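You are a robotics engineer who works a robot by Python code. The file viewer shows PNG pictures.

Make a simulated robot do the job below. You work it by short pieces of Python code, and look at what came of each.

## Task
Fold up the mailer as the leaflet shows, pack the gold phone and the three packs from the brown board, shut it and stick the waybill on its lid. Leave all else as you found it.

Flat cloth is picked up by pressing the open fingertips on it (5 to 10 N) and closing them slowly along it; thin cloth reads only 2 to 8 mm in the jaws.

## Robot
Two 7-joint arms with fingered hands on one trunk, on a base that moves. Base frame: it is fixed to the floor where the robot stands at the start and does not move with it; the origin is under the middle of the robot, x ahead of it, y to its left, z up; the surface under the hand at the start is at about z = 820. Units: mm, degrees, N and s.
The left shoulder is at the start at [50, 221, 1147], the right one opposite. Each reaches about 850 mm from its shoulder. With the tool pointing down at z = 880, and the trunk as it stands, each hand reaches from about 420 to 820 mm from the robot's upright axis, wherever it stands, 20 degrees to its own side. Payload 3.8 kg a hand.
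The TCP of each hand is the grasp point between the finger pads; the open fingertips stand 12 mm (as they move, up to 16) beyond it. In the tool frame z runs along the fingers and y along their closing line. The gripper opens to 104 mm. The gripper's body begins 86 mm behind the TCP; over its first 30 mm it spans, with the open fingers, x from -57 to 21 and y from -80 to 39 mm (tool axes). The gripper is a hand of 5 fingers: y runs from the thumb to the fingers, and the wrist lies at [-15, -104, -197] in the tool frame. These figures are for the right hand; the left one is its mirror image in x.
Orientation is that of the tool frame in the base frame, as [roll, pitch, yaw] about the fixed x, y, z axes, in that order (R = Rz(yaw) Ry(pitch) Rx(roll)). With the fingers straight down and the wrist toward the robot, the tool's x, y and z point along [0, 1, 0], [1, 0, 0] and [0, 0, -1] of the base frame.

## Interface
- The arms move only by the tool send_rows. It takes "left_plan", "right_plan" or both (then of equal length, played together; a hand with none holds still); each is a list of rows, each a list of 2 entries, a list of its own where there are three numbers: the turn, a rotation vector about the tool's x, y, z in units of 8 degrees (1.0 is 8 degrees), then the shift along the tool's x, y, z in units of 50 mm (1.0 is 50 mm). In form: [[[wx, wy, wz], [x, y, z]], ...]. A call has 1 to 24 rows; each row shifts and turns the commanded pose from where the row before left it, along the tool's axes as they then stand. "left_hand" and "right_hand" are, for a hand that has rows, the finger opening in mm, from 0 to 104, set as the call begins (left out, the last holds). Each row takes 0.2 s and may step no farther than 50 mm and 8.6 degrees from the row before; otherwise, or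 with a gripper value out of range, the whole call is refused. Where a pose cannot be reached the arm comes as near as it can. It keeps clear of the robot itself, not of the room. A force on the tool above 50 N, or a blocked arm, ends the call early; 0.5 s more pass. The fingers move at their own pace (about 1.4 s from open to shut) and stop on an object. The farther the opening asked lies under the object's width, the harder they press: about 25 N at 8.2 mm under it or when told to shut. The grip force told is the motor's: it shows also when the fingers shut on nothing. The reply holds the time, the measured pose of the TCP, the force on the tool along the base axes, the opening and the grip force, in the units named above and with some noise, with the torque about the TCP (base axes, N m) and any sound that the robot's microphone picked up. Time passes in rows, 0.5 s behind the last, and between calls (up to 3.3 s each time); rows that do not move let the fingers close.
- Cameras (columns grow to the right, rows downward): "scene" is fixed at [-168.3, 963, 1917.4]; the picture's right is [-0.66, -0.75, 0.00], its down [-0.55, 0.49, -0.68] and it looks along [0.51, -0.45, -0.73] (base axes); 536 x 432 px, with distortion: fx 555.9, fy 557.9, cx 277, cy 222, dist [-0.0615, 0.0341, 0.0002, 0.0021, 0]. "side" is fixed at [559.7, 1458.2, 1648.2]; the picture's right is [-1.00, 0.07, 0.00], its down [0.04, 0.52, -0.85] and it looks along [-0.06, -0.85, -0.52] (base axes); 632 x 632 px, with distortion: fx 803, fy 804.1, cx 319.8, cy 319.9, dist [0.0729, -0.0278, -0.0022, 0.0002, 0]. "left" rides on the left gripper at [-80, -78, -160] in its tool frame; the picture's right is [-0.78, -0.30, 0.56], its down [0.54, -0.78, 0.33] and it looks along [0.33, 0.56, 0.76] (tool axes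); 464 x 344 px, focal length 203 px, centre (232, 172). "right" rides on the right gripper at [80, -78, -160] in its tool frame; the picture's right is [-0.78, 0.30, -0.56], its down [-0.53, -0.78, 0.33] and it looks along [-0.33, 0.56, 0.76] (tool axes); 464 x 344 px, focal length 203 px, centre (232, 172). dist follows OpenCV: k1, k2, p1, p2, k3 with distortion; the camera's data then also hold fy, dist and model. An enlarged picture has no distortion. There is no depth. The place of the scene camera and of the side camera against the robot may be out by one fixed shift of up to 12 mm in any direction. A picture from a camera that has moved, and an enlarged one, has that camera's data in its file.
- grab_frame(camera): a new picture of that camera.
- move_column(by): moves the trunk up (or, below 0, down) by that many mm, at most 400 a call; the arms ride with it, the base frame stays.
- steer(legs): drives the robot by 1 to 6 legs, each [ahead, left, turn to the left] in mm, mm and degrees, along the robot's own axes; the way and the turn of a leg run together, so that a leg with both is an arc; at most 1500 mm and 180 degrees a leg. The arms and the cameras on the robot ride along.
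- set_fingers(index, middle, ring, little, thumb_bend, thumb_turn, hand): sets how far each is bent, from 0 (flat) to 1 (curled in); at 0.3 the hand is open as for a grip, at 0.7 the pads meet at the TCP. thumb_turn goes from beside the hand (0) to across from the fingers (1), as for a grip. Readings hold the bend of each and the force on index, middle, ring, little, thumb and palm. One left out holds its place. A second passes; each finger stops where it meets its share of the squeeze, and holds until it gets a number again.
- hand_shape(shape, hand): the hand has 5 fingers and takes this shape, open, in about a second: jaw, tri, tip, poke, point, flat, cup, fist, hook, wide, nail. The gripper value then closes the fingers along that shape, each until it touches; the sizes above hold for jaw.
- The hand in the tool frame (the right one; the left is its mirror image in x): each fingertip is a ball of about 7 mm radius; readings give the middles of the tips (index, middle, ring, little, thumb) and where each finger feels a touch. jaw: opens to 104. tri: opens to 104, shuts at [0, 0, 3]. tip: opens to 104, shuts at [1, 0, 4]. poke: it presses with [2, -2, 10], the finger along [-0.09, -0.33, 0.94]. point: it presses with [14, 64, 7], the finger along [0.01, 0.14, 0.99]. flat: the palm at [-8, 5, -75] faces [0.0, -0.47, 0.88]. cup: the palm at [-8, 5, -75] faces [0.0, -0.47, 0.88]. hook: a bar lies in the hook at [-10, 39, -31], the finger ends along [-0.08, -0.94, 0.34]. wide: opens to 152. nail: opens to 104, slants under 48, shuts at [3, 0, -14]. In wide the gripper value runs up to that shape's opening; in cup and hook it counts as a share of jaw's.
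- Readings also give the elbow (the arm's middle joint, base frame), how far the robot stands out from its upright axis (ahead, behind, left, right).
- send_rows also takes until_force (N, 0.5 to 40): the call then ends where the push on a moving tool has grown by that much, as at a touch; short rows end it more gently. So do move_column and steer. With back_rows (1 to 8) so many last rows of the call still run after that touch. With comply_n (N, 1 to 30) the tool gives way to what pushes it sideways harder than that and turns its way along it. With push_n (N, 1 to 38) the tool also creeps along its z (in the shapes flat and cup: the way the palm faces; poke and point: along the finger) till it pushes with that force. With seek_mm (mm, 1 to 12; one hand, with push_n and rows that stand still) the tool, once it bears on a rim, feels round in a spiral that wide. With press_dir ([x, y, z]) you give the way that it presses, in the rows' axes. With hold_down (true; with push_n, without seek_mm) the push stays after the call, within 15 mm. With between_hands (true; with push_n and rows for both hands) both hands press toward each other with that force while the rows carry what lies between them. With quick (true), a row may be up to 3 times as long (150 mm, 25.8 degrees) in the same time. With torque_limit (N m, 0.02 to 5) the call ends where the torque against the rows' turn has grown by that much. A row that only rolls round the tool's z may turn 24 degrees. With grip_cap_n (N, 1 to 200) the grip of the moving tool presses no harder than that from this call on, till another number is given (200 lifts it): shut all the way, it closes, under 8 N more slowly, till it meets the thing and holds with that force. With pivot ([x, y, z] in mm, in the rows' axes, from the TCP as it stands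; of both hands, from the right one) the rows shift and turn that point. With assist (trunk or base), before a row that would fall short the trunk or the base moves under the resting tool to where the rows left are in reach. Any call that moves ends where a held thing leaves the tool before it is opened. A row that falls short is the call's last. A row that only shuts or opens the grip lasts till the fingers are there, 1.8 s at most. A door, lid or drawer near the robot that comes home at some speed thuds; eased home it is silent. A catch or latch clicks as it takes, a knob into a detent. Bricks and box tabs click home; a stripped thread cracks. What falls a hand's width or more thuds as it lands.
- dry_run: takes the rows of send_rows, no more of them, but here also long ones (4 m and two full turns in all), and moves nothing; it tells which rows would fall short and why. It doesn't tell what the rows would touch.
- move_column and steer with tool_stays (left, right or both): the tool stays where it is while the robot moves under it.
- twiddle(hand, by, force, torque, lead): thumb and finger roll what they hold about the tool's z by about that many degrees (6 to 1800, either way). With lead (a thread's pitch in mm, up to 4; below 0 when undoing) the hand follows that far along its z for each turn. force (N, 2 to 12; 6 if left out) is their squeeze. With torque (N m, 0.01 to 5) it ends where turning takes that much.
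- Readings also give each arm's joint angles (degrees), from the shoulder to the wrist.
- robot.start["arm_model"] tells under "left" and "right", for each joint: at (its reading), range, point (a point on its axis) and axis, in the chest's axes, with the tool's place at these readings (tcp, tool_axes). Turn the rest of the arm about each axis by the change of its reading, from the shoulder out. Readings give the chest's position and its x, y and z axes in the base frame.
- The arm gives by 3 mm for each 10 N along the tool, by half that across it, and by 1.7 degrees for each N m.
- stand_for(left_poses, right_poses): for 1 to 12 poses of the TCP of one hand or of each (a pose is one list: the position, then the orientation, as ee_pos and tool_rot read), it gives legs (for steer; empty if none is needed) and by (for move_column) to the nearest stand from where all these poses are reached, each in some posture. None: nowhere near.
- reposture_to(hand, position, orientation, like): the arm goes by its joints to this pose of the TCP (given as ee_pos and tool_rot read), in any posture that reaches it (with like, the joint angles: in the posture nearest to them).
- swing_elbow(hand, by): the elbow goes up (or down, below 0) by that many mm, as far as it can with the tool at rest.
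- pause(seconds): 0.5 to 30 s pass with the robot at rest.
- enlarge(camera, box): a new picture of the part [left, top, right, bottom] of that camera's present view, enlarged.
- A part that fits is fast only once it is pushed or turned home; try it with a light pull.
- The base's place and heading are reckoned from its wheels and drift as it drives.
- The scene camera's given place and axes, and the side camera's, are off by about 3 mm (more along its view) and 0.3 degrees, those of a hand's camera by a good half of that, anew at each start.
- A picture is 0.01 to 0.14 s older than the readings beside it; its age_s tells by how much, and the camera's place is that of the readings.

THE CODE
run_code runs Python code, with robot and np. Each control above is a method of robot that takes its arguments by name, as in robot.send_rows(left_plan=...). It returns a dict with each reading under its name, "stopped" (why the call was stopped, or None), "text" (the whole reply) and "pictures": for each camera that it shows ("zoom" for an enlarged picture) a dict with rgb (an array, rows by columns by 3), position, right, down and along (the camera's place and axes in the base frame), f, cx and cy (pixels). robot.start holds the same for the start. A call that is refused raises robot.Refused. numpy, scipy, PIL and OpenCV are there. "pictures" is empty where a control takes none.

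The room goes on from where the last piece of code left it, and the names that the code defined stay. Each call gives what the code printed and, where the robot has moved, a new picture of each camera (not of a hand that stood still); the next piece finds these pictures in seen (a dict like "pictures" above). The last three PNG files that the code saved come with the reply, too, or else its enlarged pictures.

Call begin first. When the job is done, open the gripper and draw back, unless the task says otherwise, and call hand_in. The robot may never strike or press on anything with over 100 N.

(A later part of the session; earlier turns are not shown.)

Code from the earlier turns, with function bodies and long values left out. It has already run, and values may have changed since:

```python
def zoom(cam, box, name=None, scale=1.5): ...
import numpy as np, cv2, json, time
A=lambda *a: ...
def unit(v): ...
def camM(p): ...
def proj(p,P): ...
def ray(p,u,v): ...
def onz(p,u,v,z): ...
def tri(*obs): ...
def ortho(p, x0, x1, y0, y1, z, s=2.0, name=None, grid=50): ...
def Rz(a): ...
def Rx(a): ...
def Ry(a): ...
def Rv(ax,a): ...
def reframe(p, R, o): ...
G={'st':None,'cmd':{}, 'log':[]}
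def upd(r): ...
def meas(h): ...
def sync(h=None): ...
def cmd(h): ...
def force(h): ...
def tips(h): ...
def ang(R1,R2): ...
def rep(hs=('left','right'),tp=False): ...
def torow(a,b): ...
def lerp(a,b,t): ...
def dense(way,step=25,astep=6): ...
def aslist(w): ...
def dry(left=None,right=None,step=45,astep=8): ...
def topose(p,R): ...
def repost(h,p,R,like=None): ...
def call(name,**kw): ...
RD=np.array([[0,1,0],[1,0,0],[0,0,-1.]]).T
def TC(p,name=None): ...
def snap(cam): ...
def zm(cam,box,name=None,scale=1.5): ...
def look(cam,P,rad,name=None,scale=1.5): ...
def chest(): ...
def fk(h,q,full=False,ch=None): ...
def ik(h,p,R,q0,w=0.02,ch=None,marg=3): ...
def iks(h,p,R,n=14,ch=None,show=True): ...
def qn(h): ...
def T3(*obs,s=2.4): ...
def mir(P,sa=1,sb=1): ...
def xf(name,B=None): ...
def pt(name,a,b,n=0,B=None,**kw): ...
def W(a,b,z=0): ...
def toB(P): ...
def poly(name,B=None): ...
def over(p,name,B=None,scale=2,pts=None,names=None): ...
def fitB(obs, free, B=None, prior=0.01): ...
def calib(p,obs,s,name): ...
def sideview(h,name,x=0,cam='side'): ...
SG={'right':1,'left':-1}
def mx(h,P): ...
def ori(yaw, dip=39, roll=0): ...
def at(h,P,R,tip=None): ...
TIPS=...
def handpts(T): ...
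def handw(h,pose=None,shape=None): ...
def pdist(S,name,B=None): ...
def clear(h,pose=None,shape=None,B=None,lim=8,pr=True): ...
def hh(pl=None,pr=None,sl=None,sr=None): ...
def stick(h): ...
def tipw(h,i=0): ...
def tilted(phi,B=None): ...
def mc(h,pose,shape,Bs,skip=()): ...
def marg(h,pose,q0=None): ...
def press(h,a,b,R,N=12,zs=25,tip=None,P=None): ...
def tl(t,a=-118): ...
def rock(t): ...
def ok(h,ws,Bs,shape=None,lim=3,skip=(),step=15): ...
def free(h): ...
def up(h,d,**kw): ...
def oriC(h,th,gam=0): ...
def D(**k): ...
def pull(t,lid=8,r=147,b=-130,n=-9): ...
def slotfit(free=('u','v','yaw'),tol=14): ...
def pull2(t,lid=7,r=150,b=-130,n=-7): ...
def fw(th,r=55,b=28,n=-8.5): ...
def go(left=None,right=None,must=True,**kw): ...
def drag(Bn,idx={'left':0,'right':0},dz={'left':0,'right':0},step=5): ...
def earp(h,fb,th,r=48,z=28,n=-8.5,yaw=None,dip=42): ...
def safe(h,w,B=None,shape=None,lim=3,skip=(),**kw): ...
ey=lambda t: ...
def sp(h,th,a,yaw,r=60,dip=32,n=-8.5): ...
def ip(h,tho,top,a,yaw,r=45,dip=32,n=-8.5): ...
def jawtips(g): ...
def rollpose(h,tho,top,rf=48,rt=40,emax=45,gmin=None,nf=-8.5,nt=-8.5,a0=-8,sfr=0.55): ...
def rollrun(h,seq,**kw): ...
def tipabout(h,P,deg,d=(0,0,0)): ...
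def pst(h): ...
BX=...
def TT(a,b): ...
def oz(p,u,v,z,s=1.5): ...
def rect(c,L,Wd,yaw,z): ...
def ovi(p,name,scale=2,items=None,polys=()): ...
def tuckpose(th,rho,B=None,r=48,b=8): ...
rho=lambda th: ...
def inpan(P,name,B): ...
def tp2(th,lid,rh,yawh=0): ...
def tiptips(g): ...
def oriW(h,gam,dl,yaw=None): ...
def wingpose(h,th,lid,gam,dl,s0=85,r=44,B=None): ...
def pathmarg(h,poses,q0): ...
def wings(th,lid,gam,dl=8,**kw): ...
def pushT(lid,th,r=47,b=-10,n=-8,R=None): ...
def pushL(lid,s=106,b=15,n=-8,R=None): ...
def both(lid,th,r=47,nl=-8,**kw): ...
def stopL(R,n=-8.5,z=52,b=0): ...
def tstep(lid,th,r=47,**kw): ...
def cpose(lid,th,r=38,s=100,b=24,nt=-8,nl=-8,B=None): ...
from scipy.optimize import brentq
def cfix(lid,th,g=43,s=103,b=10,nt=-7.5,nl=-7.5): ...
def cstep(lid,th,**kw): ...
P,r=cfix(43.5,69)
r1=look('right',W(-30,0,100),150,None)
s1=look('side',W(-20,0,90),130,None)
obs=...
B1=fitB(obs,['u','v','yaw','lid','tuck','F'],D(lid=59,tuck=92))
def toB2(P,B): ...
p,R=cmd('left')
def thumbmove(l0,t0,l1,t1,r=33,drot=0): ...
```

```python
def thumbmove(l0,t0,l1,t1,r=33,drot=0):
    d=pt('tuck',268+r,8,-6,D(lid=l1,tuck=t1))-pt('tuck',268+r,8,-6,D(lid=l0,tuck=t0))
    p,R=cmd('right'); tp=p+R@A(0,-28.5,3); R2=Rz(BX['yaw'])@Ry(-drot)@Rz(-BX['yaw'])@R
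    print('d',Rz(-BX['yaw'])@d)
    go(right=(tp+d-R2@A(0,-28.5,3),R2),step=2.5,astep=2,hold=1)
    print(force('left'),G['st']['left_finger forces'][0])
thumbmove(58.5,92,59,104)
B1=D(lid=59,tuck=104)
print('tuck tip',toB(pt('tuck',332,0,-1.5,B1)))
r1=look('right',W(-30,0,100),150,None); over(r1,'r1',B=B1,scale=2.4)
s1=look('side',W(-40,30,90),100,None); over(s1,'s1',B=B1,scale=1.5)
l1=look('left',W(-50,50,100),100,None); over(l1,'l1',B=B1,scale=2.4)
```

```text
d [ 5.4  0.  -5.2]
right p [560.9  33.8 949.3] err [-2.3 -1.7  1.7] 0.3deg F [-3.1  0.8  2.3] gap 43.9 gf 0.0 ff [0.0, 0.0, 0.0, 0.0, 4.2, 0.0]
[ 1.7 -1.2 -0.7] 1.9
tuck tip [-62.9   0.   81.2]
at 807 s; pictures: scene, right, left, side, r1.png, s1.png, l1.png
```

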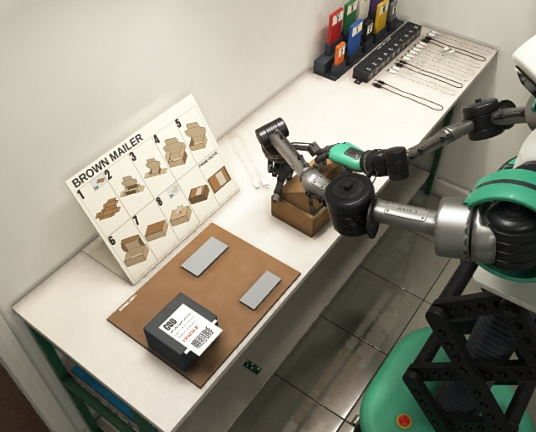

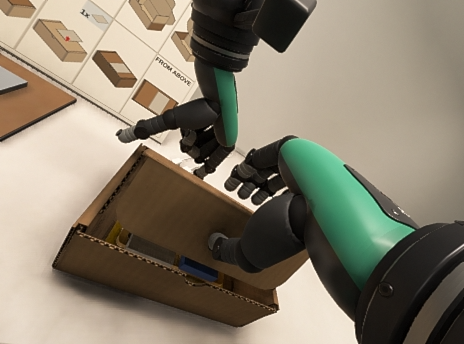

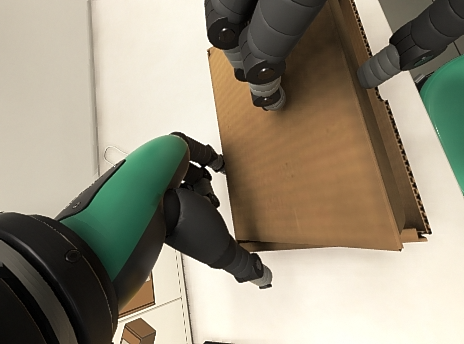

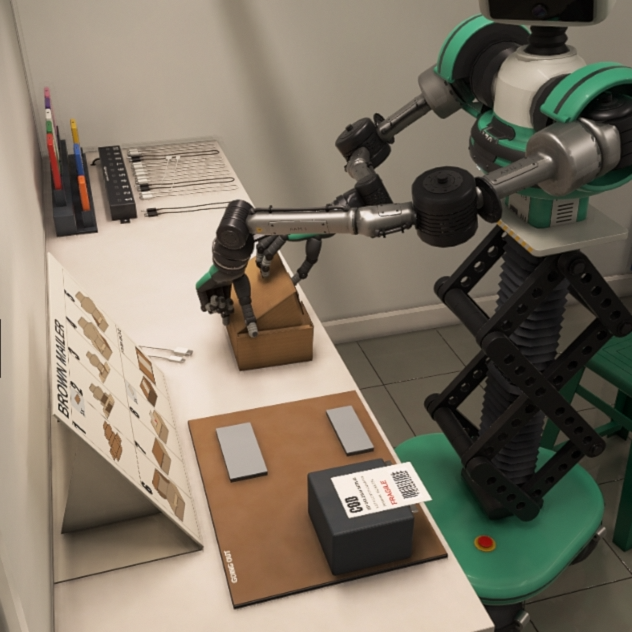

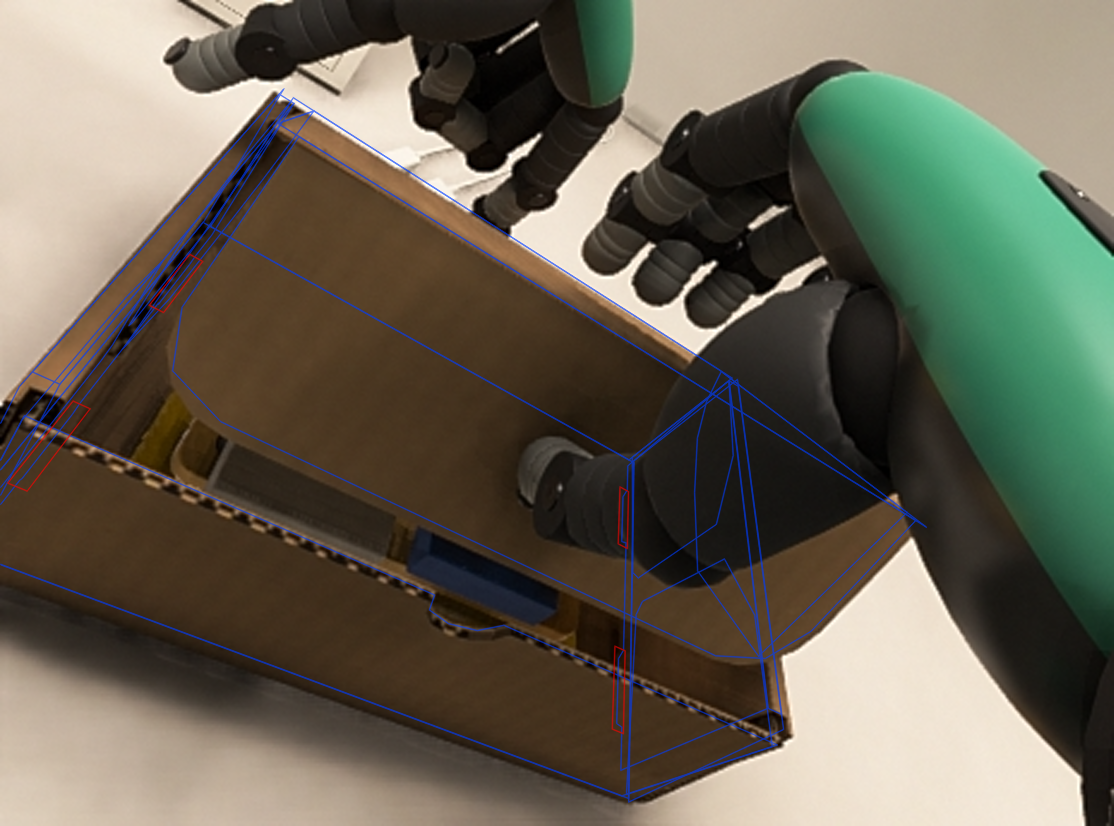

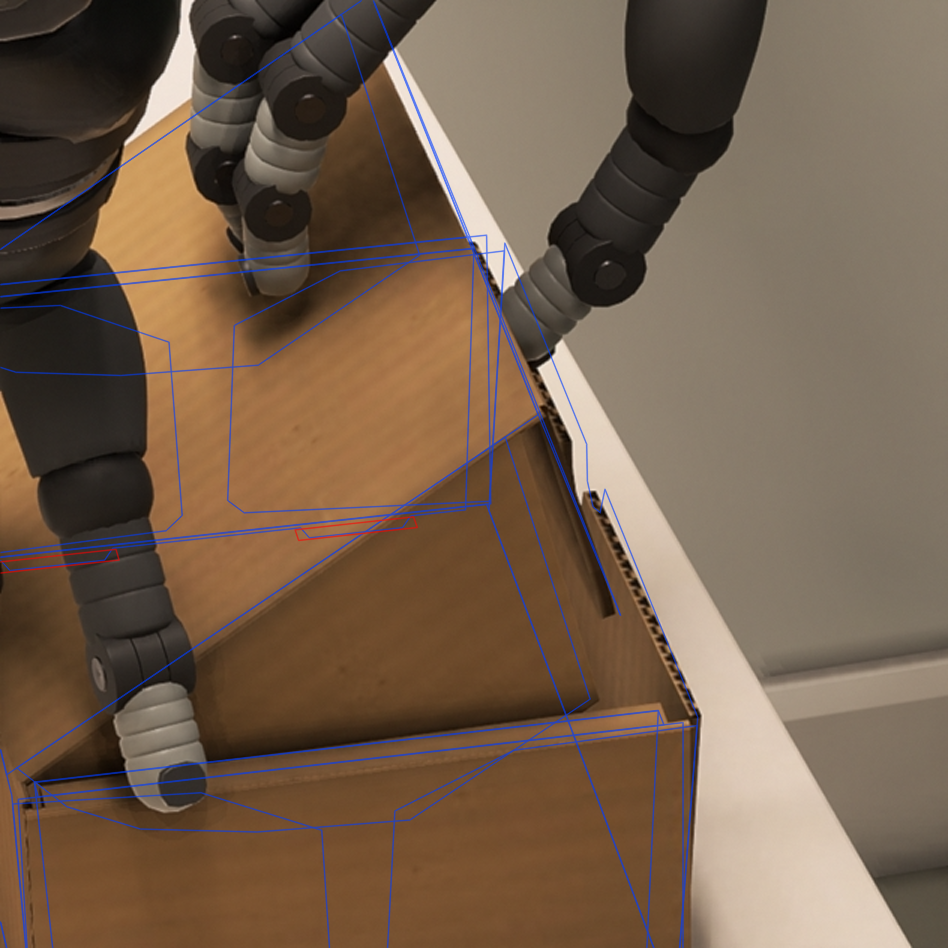

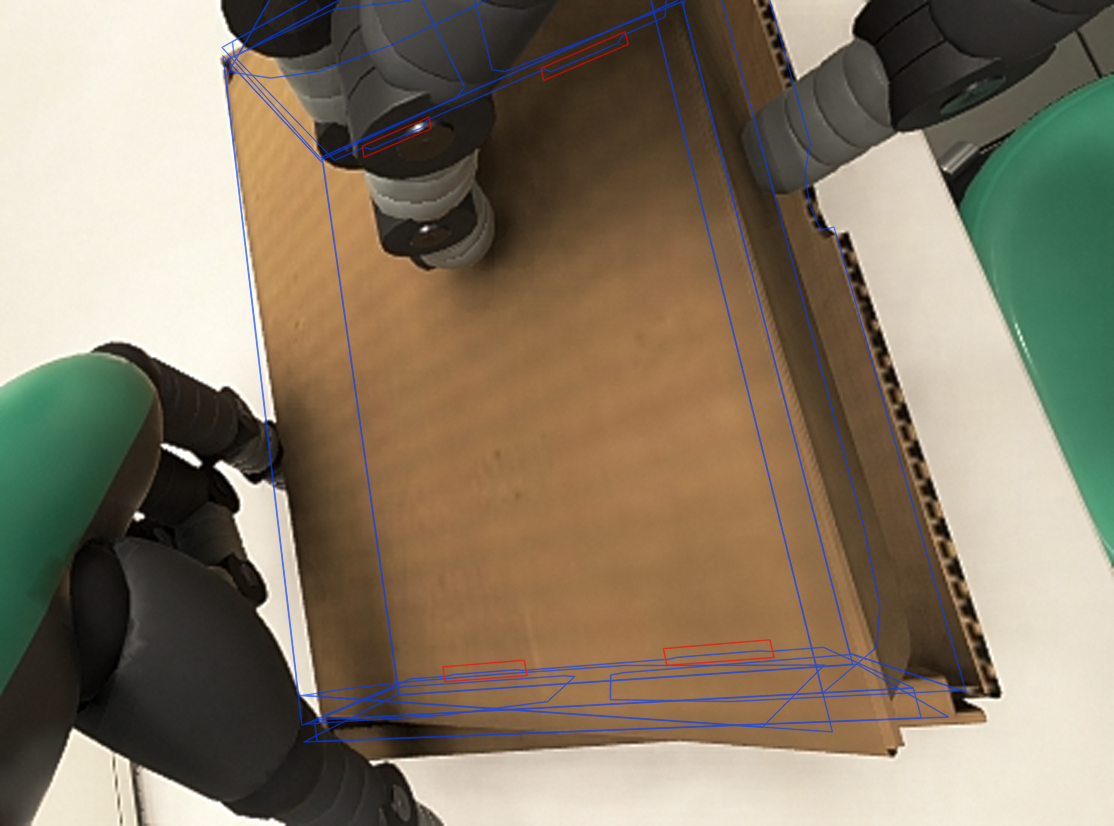

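```python
thumbmove(59,104,65,103,drot=1)
thumbmove(65,103,71,101,drot=1)
B1=D(lid=71,tuck=101)
print('tuck tip',toB(pt('tuck',332,0,-1.5,B1))); pst('right')
r1=look('right',W(-30,0,80),150,None); over(r1,'r1',B=B1,scale=2.4)
s1=look('side',W(-40,30,80),100,None); over(s1,'s1',B=B1,scale=1.5)
```

```text
d [ -4.1  -0.  -13.2]
right p [558.8  34.7 934.7] err [ 0.  -1.1 -0.1] 0.3deg F [-2.2 -0.2  2.3] gap 42.8 gf 0.1 ff [0.1, 0.1, 0.0, 0.0, 2.8, 0.0]
[2.6 0.2 0.2] 2.5
d [ -3.3  -0.  -13.4]
right p [553.6  36.  924.1] err [-1.7 -0.   2.3] 0.6deg F [-1.9 -0.4  2.3] gap 44.6 gf 5.5 ff [0.7, 2.2, 0.0, 0.0, 2.2, 0.1]
[ 3.2 -0.7  0.1] 2.8
tuck tip [-65.4   0.   54.1]
gap 44.6 ff [0.7, 2.2, 0.0, 0.0, 2.2, 0.1] F [-1.9 -0.4  2.3] idx [-12.6  16.7 113. ] mid [-12.   -0.4 113.8] th [-65.5  10.3  86.1]
at 814 s; pictures: scene, right, side, r1.png, s1.png
```

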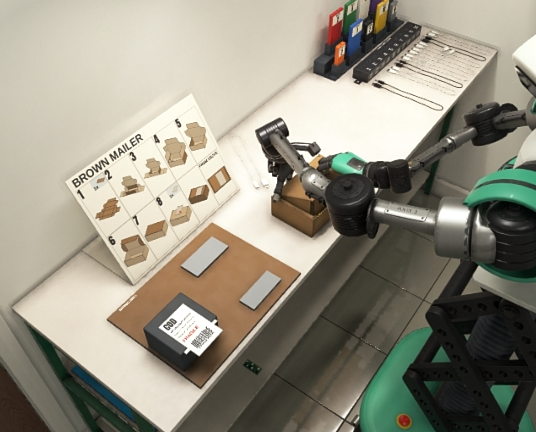

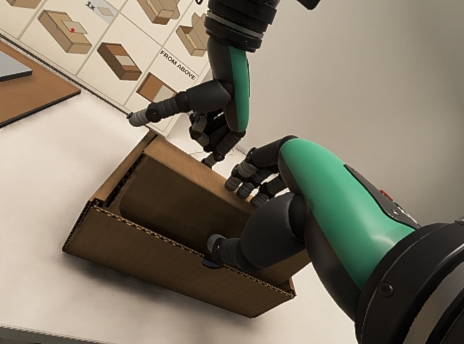

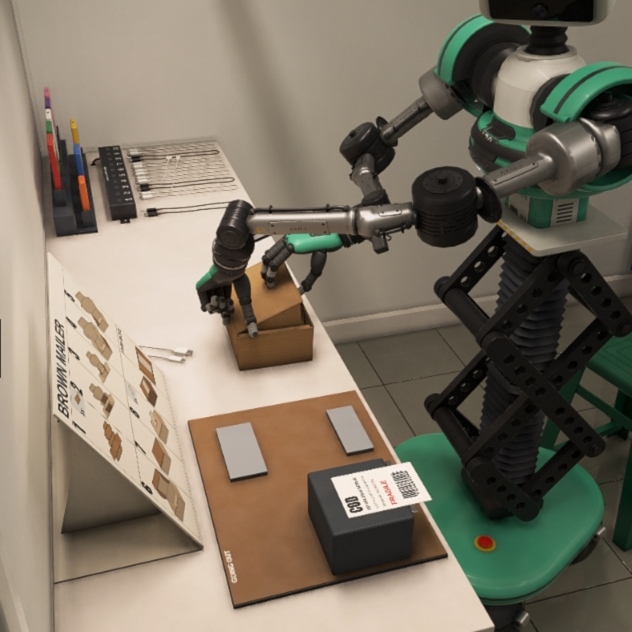

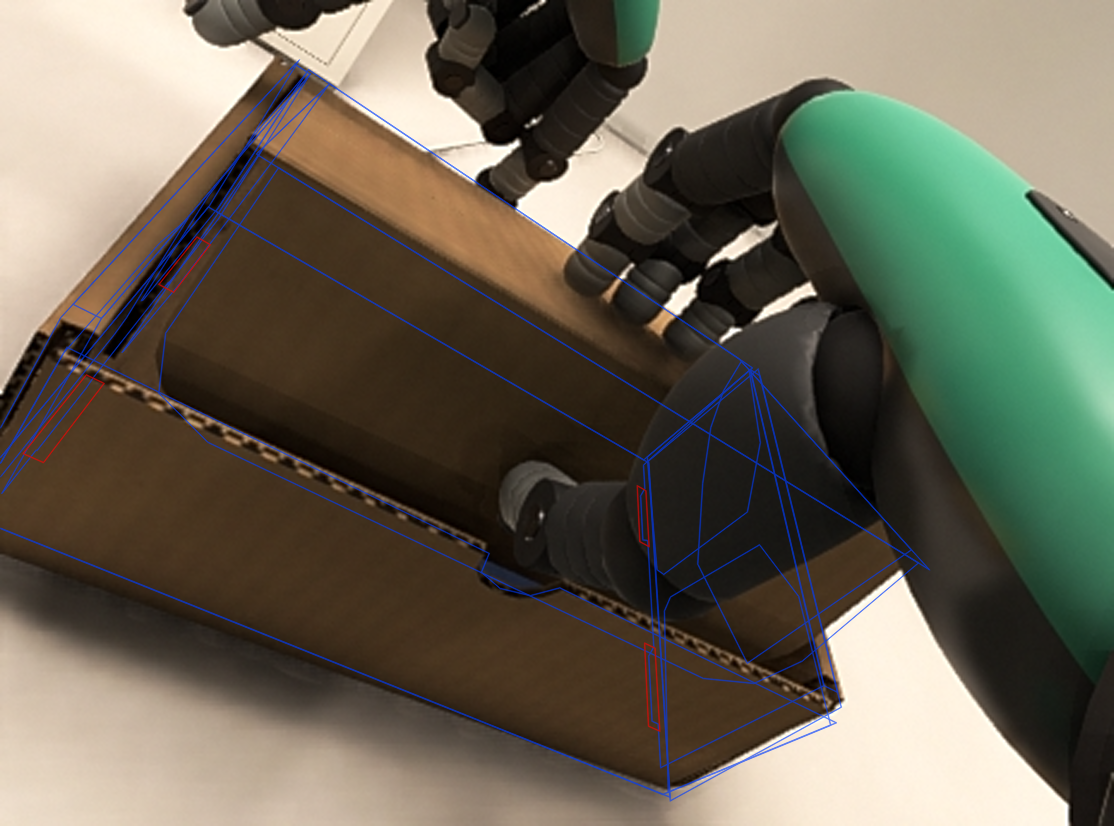

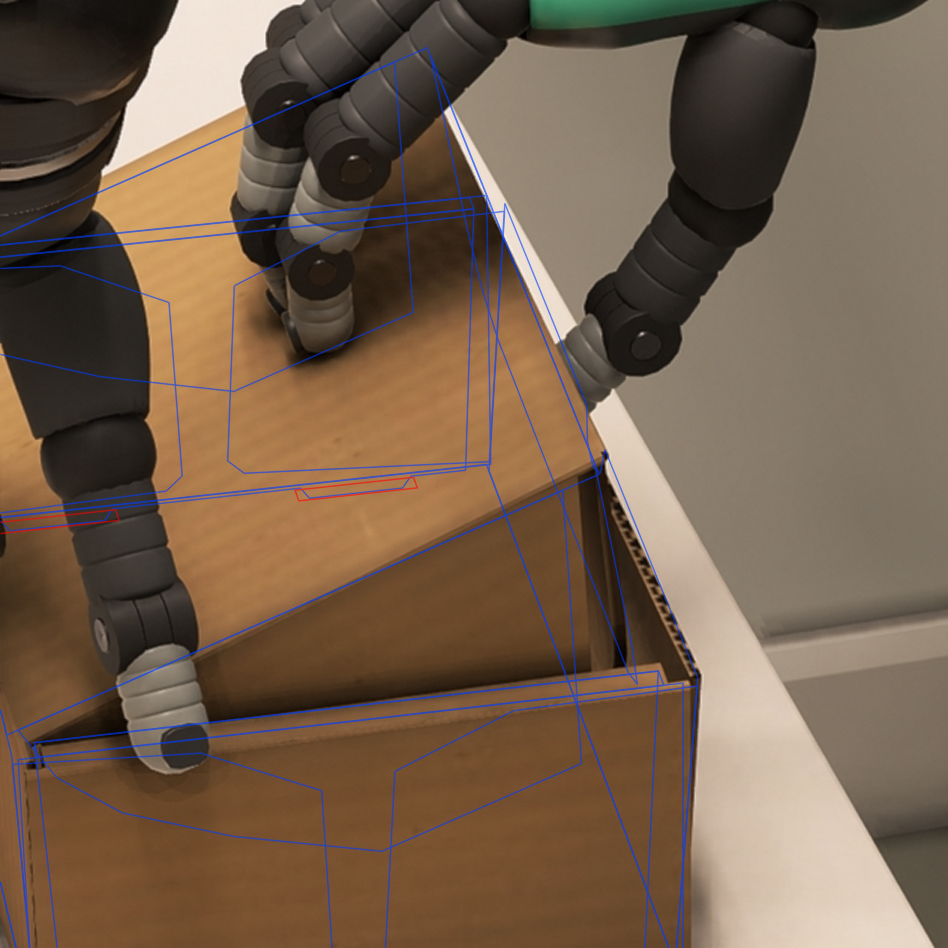

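```python
BX.update(lid=69.5,tuck=99,B=89.5,u=BX['u']-1,yaw=-2.8)
FT=A(0,28.7,4)
p,R=cmd('right'); fp=p+R@FT
print(inpan(fp,'lid',BX), R[:,2])
R0_=Rz(BX['yaw'])@RD
go(right=[(fp+A(0,0,-1)-Rr@FT,Rr) for Rr in (Rz(BX['yaw'])@Ry(-14)@RD,R0_)],step=4,astep=4)
pst('right')
s_=inpan(fp,'lid',BX)[0]
def lidpose(l,n=-7,s=None): return (pt('lid',s or s_,10,n,D(lid=l))-R0_@FT,R0_)
for l in (76,82,87):
    go(right=lidpose(l),step=3); print(l,force('left'))
r1=look('right',W(-20,0,70),150,None); over(r1,'r1',B=D(lid=86,tuck=90),scale=2.4)
s1=look('side',W(-10,30,70),130,None); over(s1,'s1',B=D(lid=86,tuck=90),scale=1.5)
```

```text
[223.9  10.8  -9.3] [ 0.5 -0.  -0.9]
right p [553.8  34.6 934.1] err [-0.1 -1.2 -0.4] 0.2deg F [0.6 0.9 1.2] gap 41.3 gf 0.1 ff [0.1, 1.2, 0.0, 0.0, 0.0, 0.0]
gap 41.3 ff [0.1, 1.2, 0.0, 0.0, 0.0, 0.0] F [0.6 0.9 1.2] idx [-10.3  14.9 109.3] mid [ -9.1  -1.4 109.7] th [-68.3   9.8 110.7]
right p [550.   33.6 924.9] err [ 0.7 -1.7  0.7] 0.4deg F [1.7 0.7 2.4] gap 41.0 gf 0.0 ff [0.1, 3.0, 0.1, 0.0, 0.0, 0.0]
76 [0.3 0.1 0.2]
right p [546.9  33.9 915.2] err [ 0.1 -1.5 -0.3] 0.4deg F [0.5 0.2 2.7] gap 41.6 gf 0.1 ff [0.0, 1.8, 0.0, 0.0, 0.1, 0.0]
82 [ 1.   0.2 -0.1]
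right p [545.6  34.5 908.5] err [ 0.2 -1.   0.4] 0.3deg F [0.2 0.8 2.2] gap 41.0 gf 0.0 ff [1.8, 0.6, 0.1, 0.1, 0.1, 0.0]
87 [-0.1  0.2  0.9]
at 822 s; pictures: scene, right, left, side, r1.png, s1.png
```

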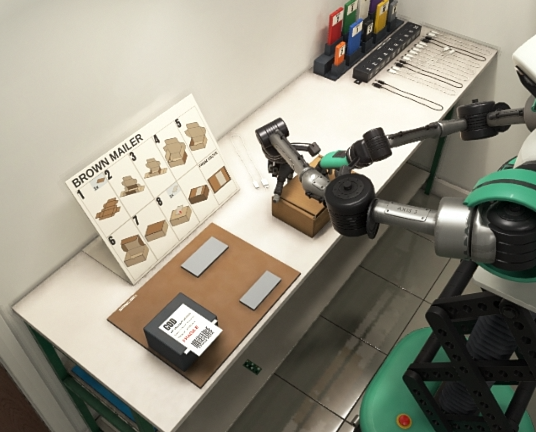

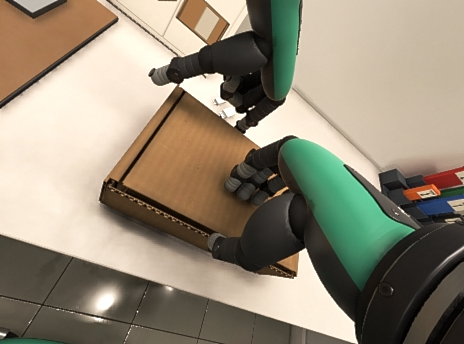

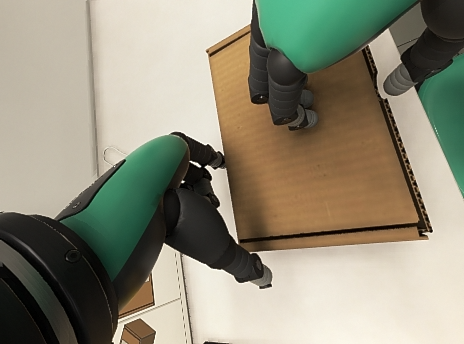

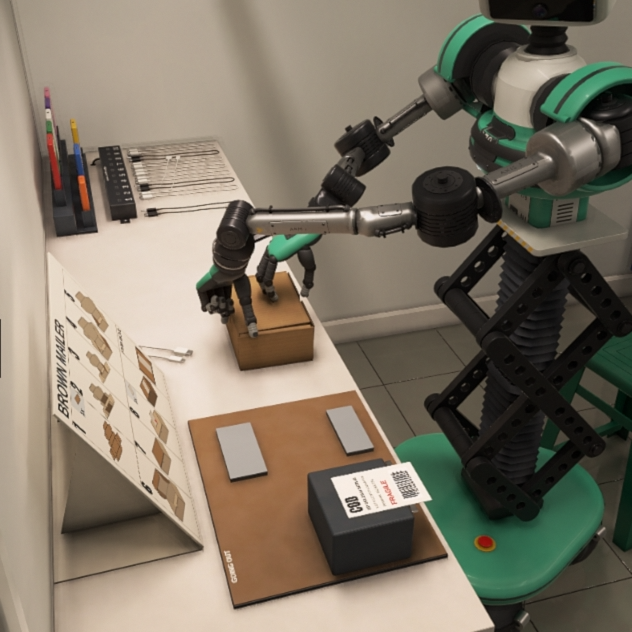

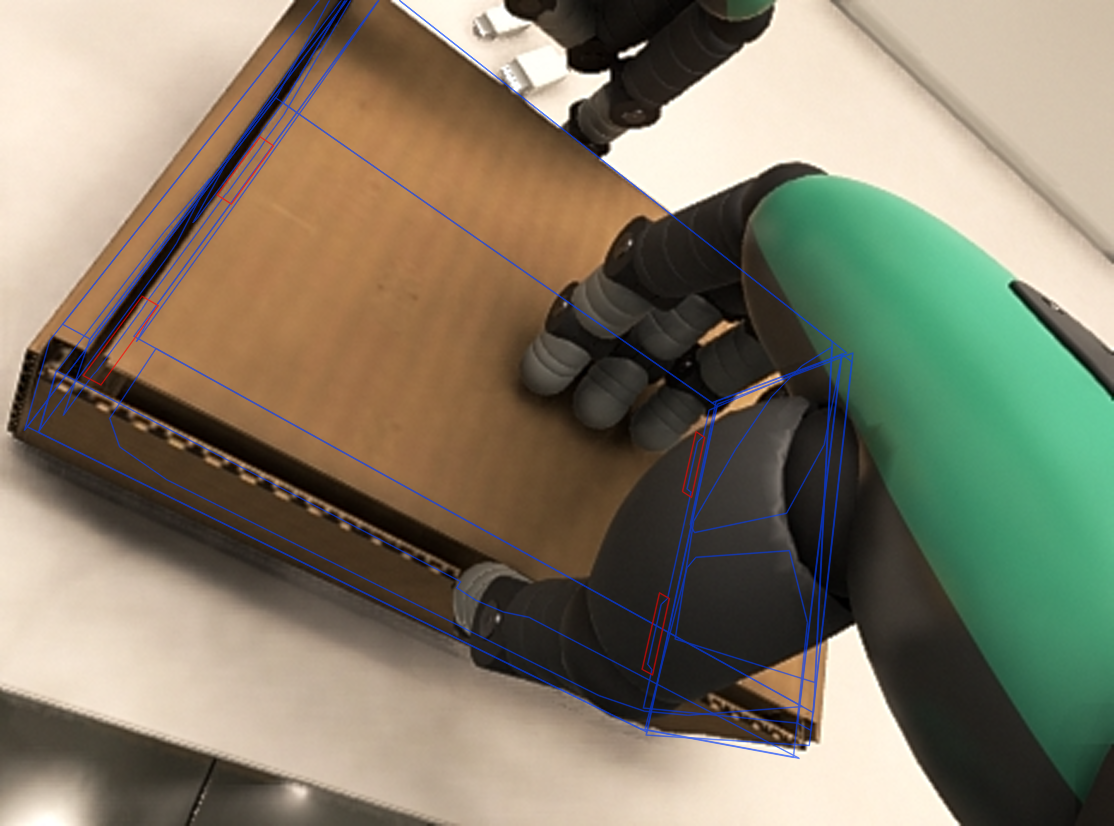

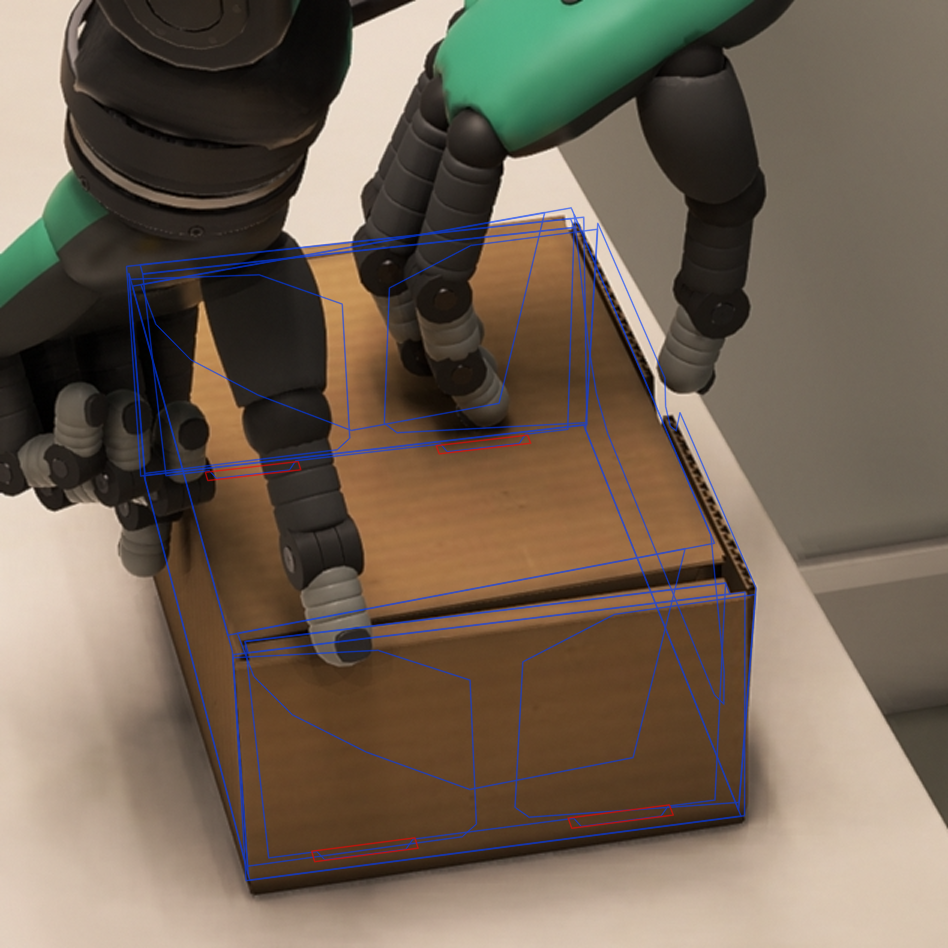

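```python
for l in (90,92.5):
    r=go(right=lidpose(l),step=2,until_force=5,hold=2); print(l,toB(tipw('right',0)),toB(tipw('right',1)))
r=call('pause',seconds=3); print(r['right_mean force'])
s1=look('side',W(-10,30,70),130,'s0',1.5)
p,R=cmd('right')
go(right=(p+A(0,0,12),R),step=2)
go(right=(p+A(-20,-20,60),R),step=15)
r=call('pause',seconds=2)
s1=look('side',W(-10,30,70),130,'s1',1.5)
r1=look('right',W(-20,0,70),150,'r1',2.4)
```

```text
right p [543.9  35.  904.9] err [-0.9 -0.5  1.3] 0.3deg F [-0.8 -0.1  3. ] gap 41.9 gf 0.0 ff [2.0, 0.6, 0.0, 0.1, 0.0, 0.0]
90 [-20.2  14.8  80.1] [-20.1  -2.4  80.8]
right p [544.5  33.6 902.3] err [-0.1 -1.9  2.5] 0.6deg F [-0.5  1.9  6.4] gap 41.9 gf 0.0 ff [5.8, 0.7, 0.1, 0.0, 0.1, 0.0]
92.5 [-17.8  13.9  77.7] [-18.7  -2.7  78.3]
[0.57, 1.11, 5.92]
right p [544.4  33.1 912. ] err [-0.1 -2.4  0.2] 0.3deg F [0.2 0.5 0.2] gap 41.9 gf 0.0 ff [0.1, 0.0, 0.0, 0.0, 0.0, 0.1]
right p [524.4  15.7 960.1] err [-0.2  0.1  0.3] 0.2deg F [-0.1 -0.7 -0.5] gap 41.9 gf 0.0 ff [0.1, 0.0, 0.0, 0.0, 0.0, 0.0]
at 832 s; pictures: scene, right, side, s0.png, s1.png, r1.png
```

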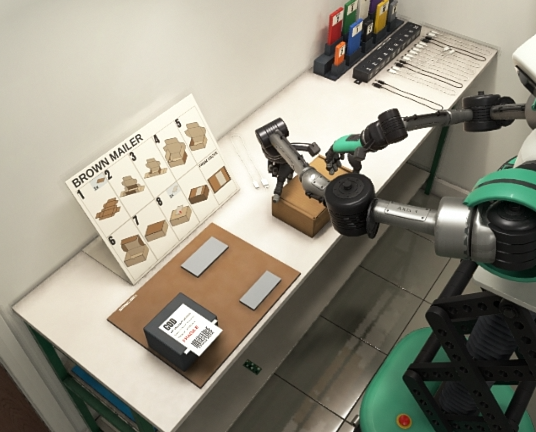

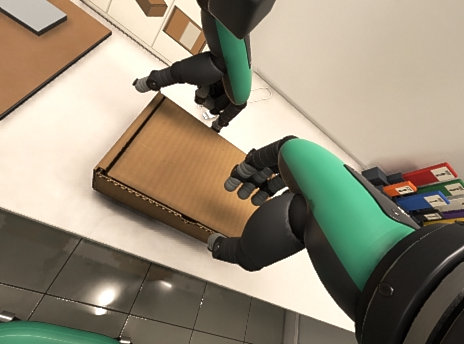

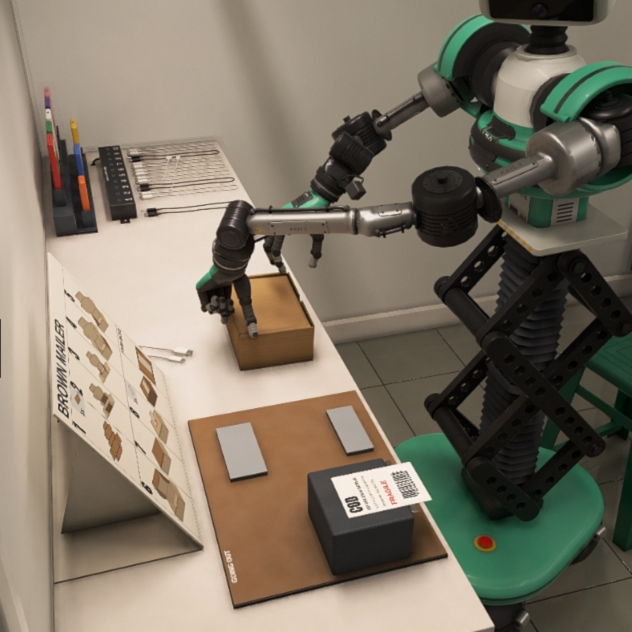

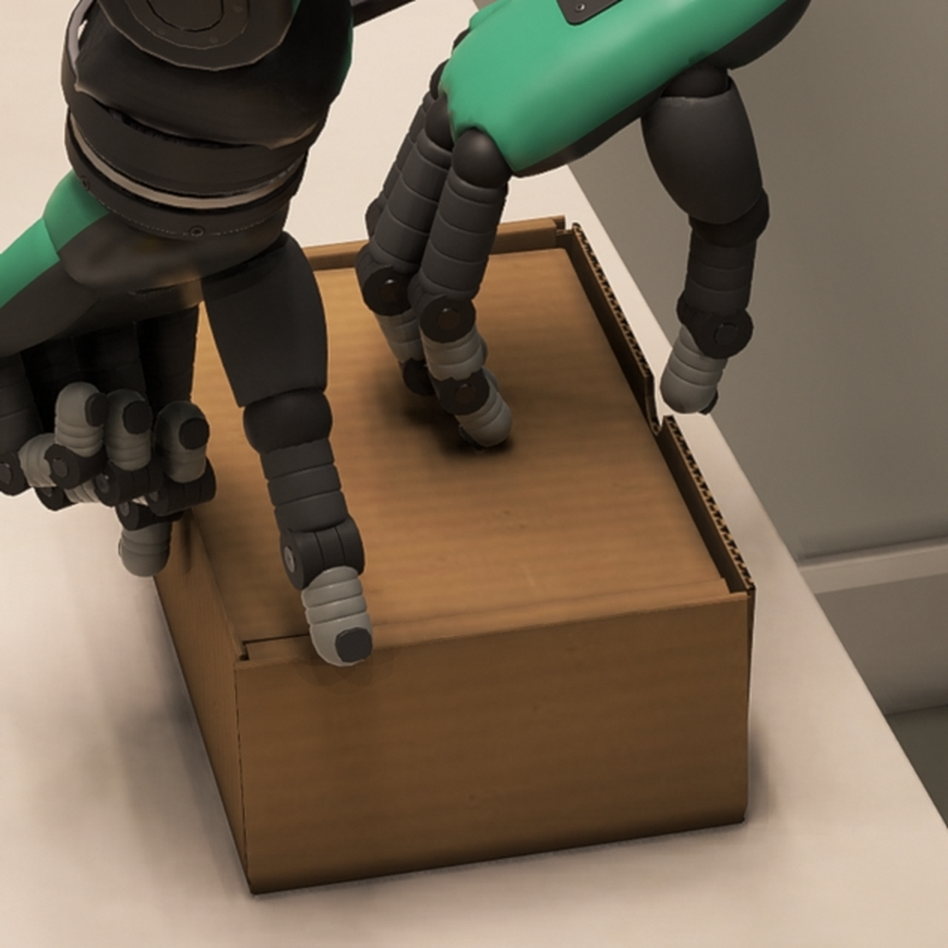

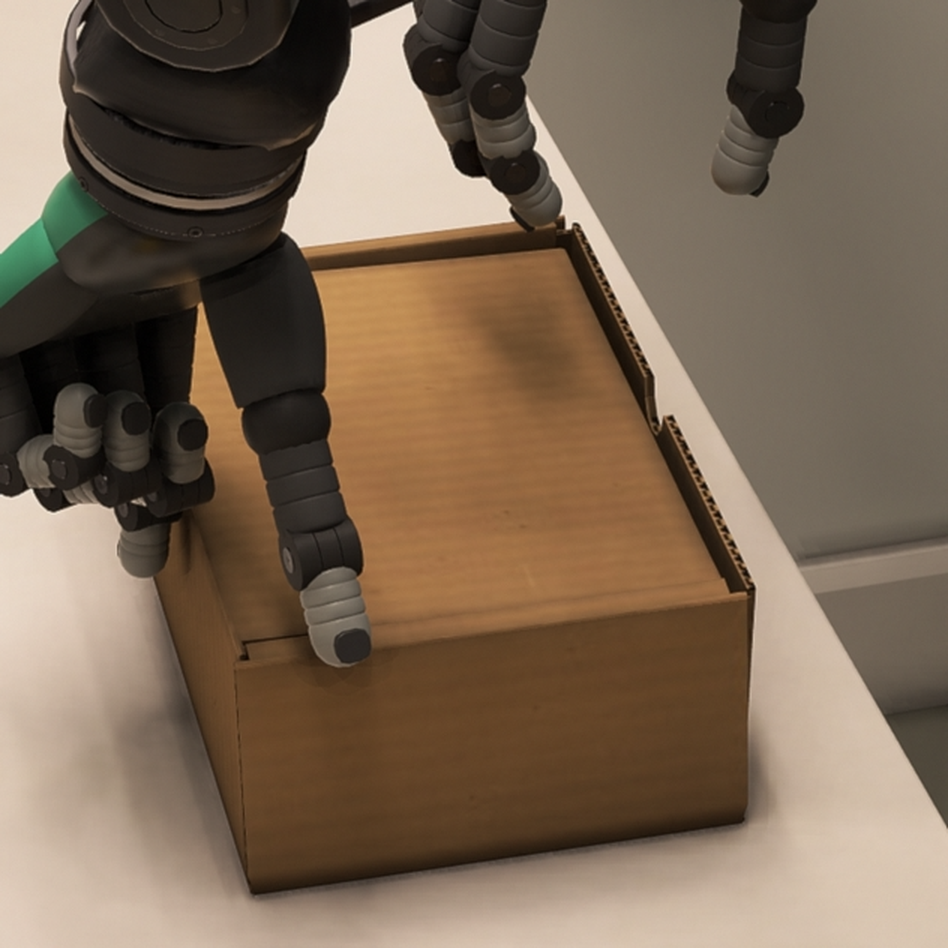

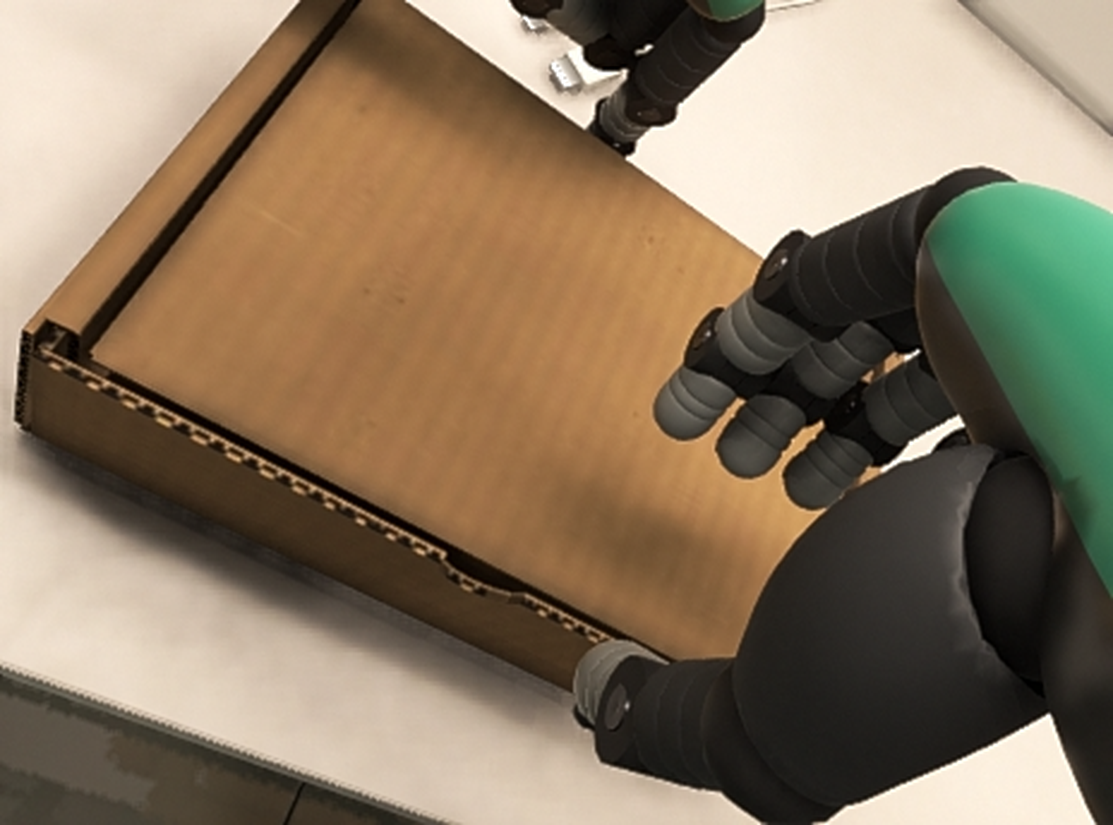

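```python
BX.update(lid=92,tuck=88,F=86.5)
TH=A(0,-28.3,2.6); Rt=Rz(BX['yaw'])@Ry(-38)@RD
def thp(a,z=58,b=26): return (W(a,b,z)-Rt@TH,Rt)
TIPS['jaw']=jawtips(42)
safe('right',[thp(-95,100),thp(-90)],shape='jaw',step=12)
r=go(right=thp(-69),step=2,until_force=7,hold=1)
print(toB(tipw('right',4)),force('left'),inpan(tipw('left',0),'B',BX))
s1=look('side',W(-10,30,70),130,'s0',1.5)
go(right=[thp(-90)],step=4)
s1=look('side',W(-10,30,70),130,'s1',1.5)
```

```text
clear right (10.3, 'F', 'thumb', 7, 8)
right p [523.7  53.5 898. ] err [-0.   0.9  0. ] 0.1deg F [-0.2  0.6  0.8] gap 41.9 gf 0.0 ff [0.0, 0.0, 0.0, 0.0, 0.0, 0.1]
right p [544.   50.4 897.2] err [-0.7 -1.2 -0.8] 0.4deg F [-2.3 -0.3  1. ] gap 43.3 gf 0.1 ff [0.1, 0.0, 0.0, 0.0, 2.7, 0.0]
[-71.1  25.   56.3] [ 2.8 -0.8  0. ] [122.2  22.  -11.4]
right p [522.   52.7 897. ] err [-1.7  0.2 -1. ] 0.2deg F [-0.2  0.5  0.1] gap 42.9 gf 0.1 ff [0.1, 0.0, 0.0, 0.0, 0.0, 0.0]
at 840 s; pictures: scene, right, left, side, s0.png, s1.png
```

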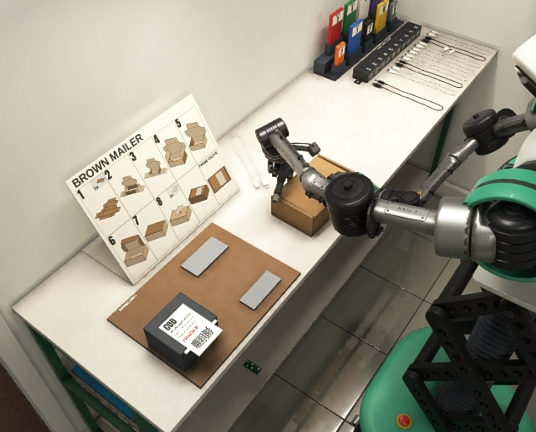

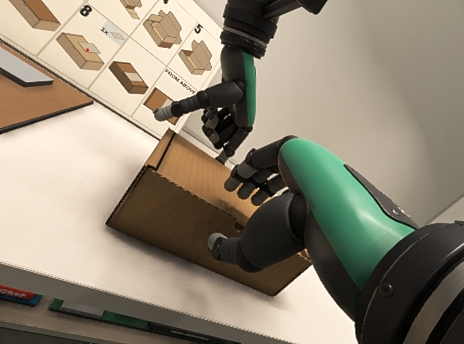

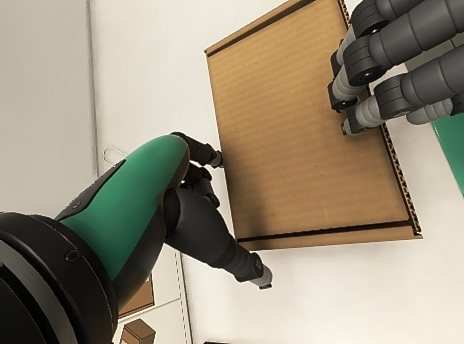

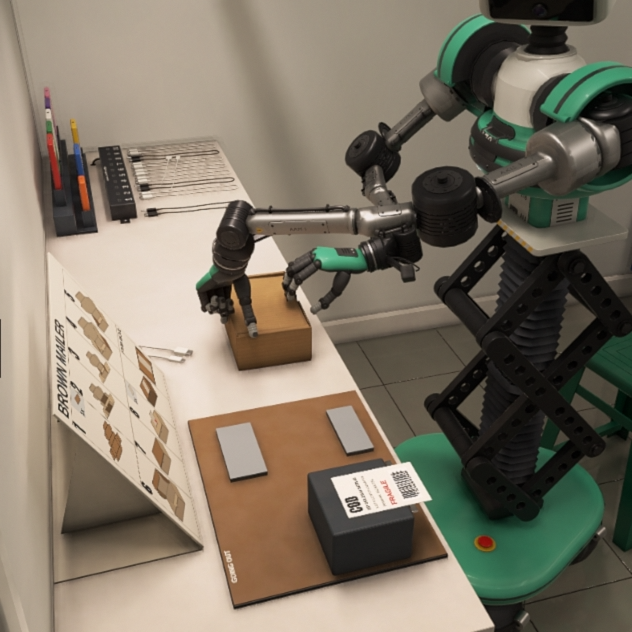

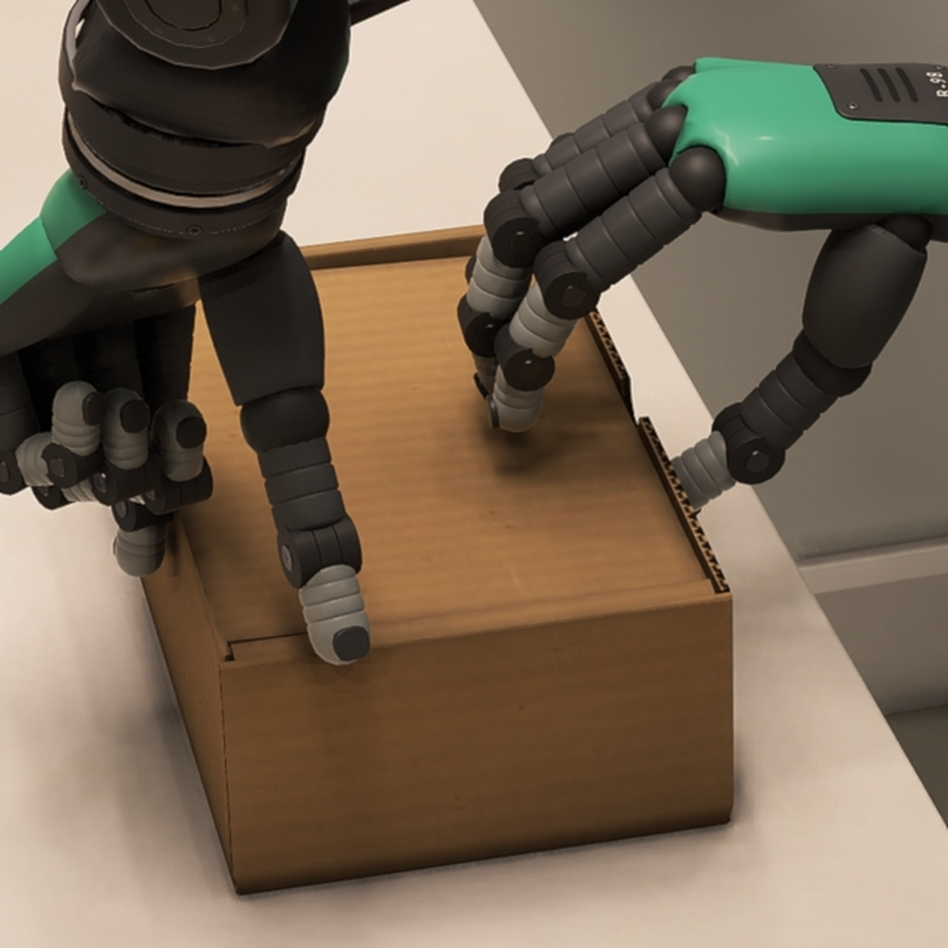

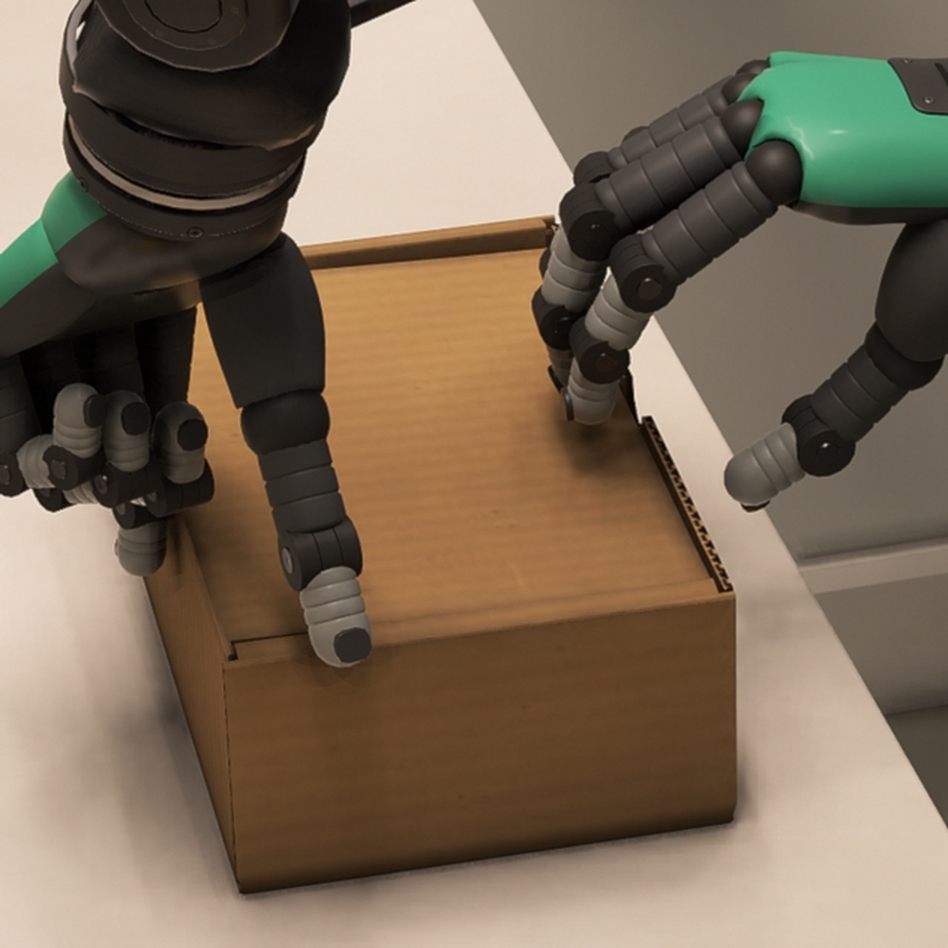

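```python
BX.update(u=BX['u']+3.5,F=90,B=90)
p,R=meas('right'); sync('right'); go(right=[(p+A(-15,0,30),R),(p+A(-30,-120,90),Rz(20)@Ry(-15)@RD)],step=25)
sync('left'); p,R=cmd('left')
go(left=[(p+A(5,0,0),R)],step=4)
go(left=[(p+A(5,0,50),R),(p+A(-60,60,110),Rz(-45)@RD),(A(560,120,1010),RD)],step=25)
l1=look('left',W(0,0,70),170,None); over(l1,'l1',scale=2.4,names=['F','B','lid','oL','oR'])
r1=look('right',W(0,0,70),170,None); over(r1,'r1',scale=2.4,names=['F','B','lid','oL','oR'])
s1=look('side',W(0,0,60),150,'s1',1.5)
```

```text
right p [493.7 -66.7 986.4] err [ 1.7  0.6 -0.6] 0.4deg F [-0.5  0.  -0.3] gap 42.9 gf 0.1 ff [0.1, 0.0, 0.1, 0.0, 0.0, 0.0]
left p [660.8  94.5 894.4] err [0.1 2.  2. ] 0.0deg F [-0.  -0.6 -0.5] gap 104.0 gf 0.1 ff [0.0, 0.0, 0.1, 0.1, 0.0, 0.0]
left p [ 557.8  119.7 1009.3] err [-2.2 -0.3 -0.7] 0.4deg F [ 0.2 -0.2 -0.6] gap 104.0 gf 0.2 ff [0.0, 0.1, 0.0, 0.0, 0.1, 0.0]
at 846 s; pictures: scene, right, left, side, l1.png, r1.png, s1.png
```

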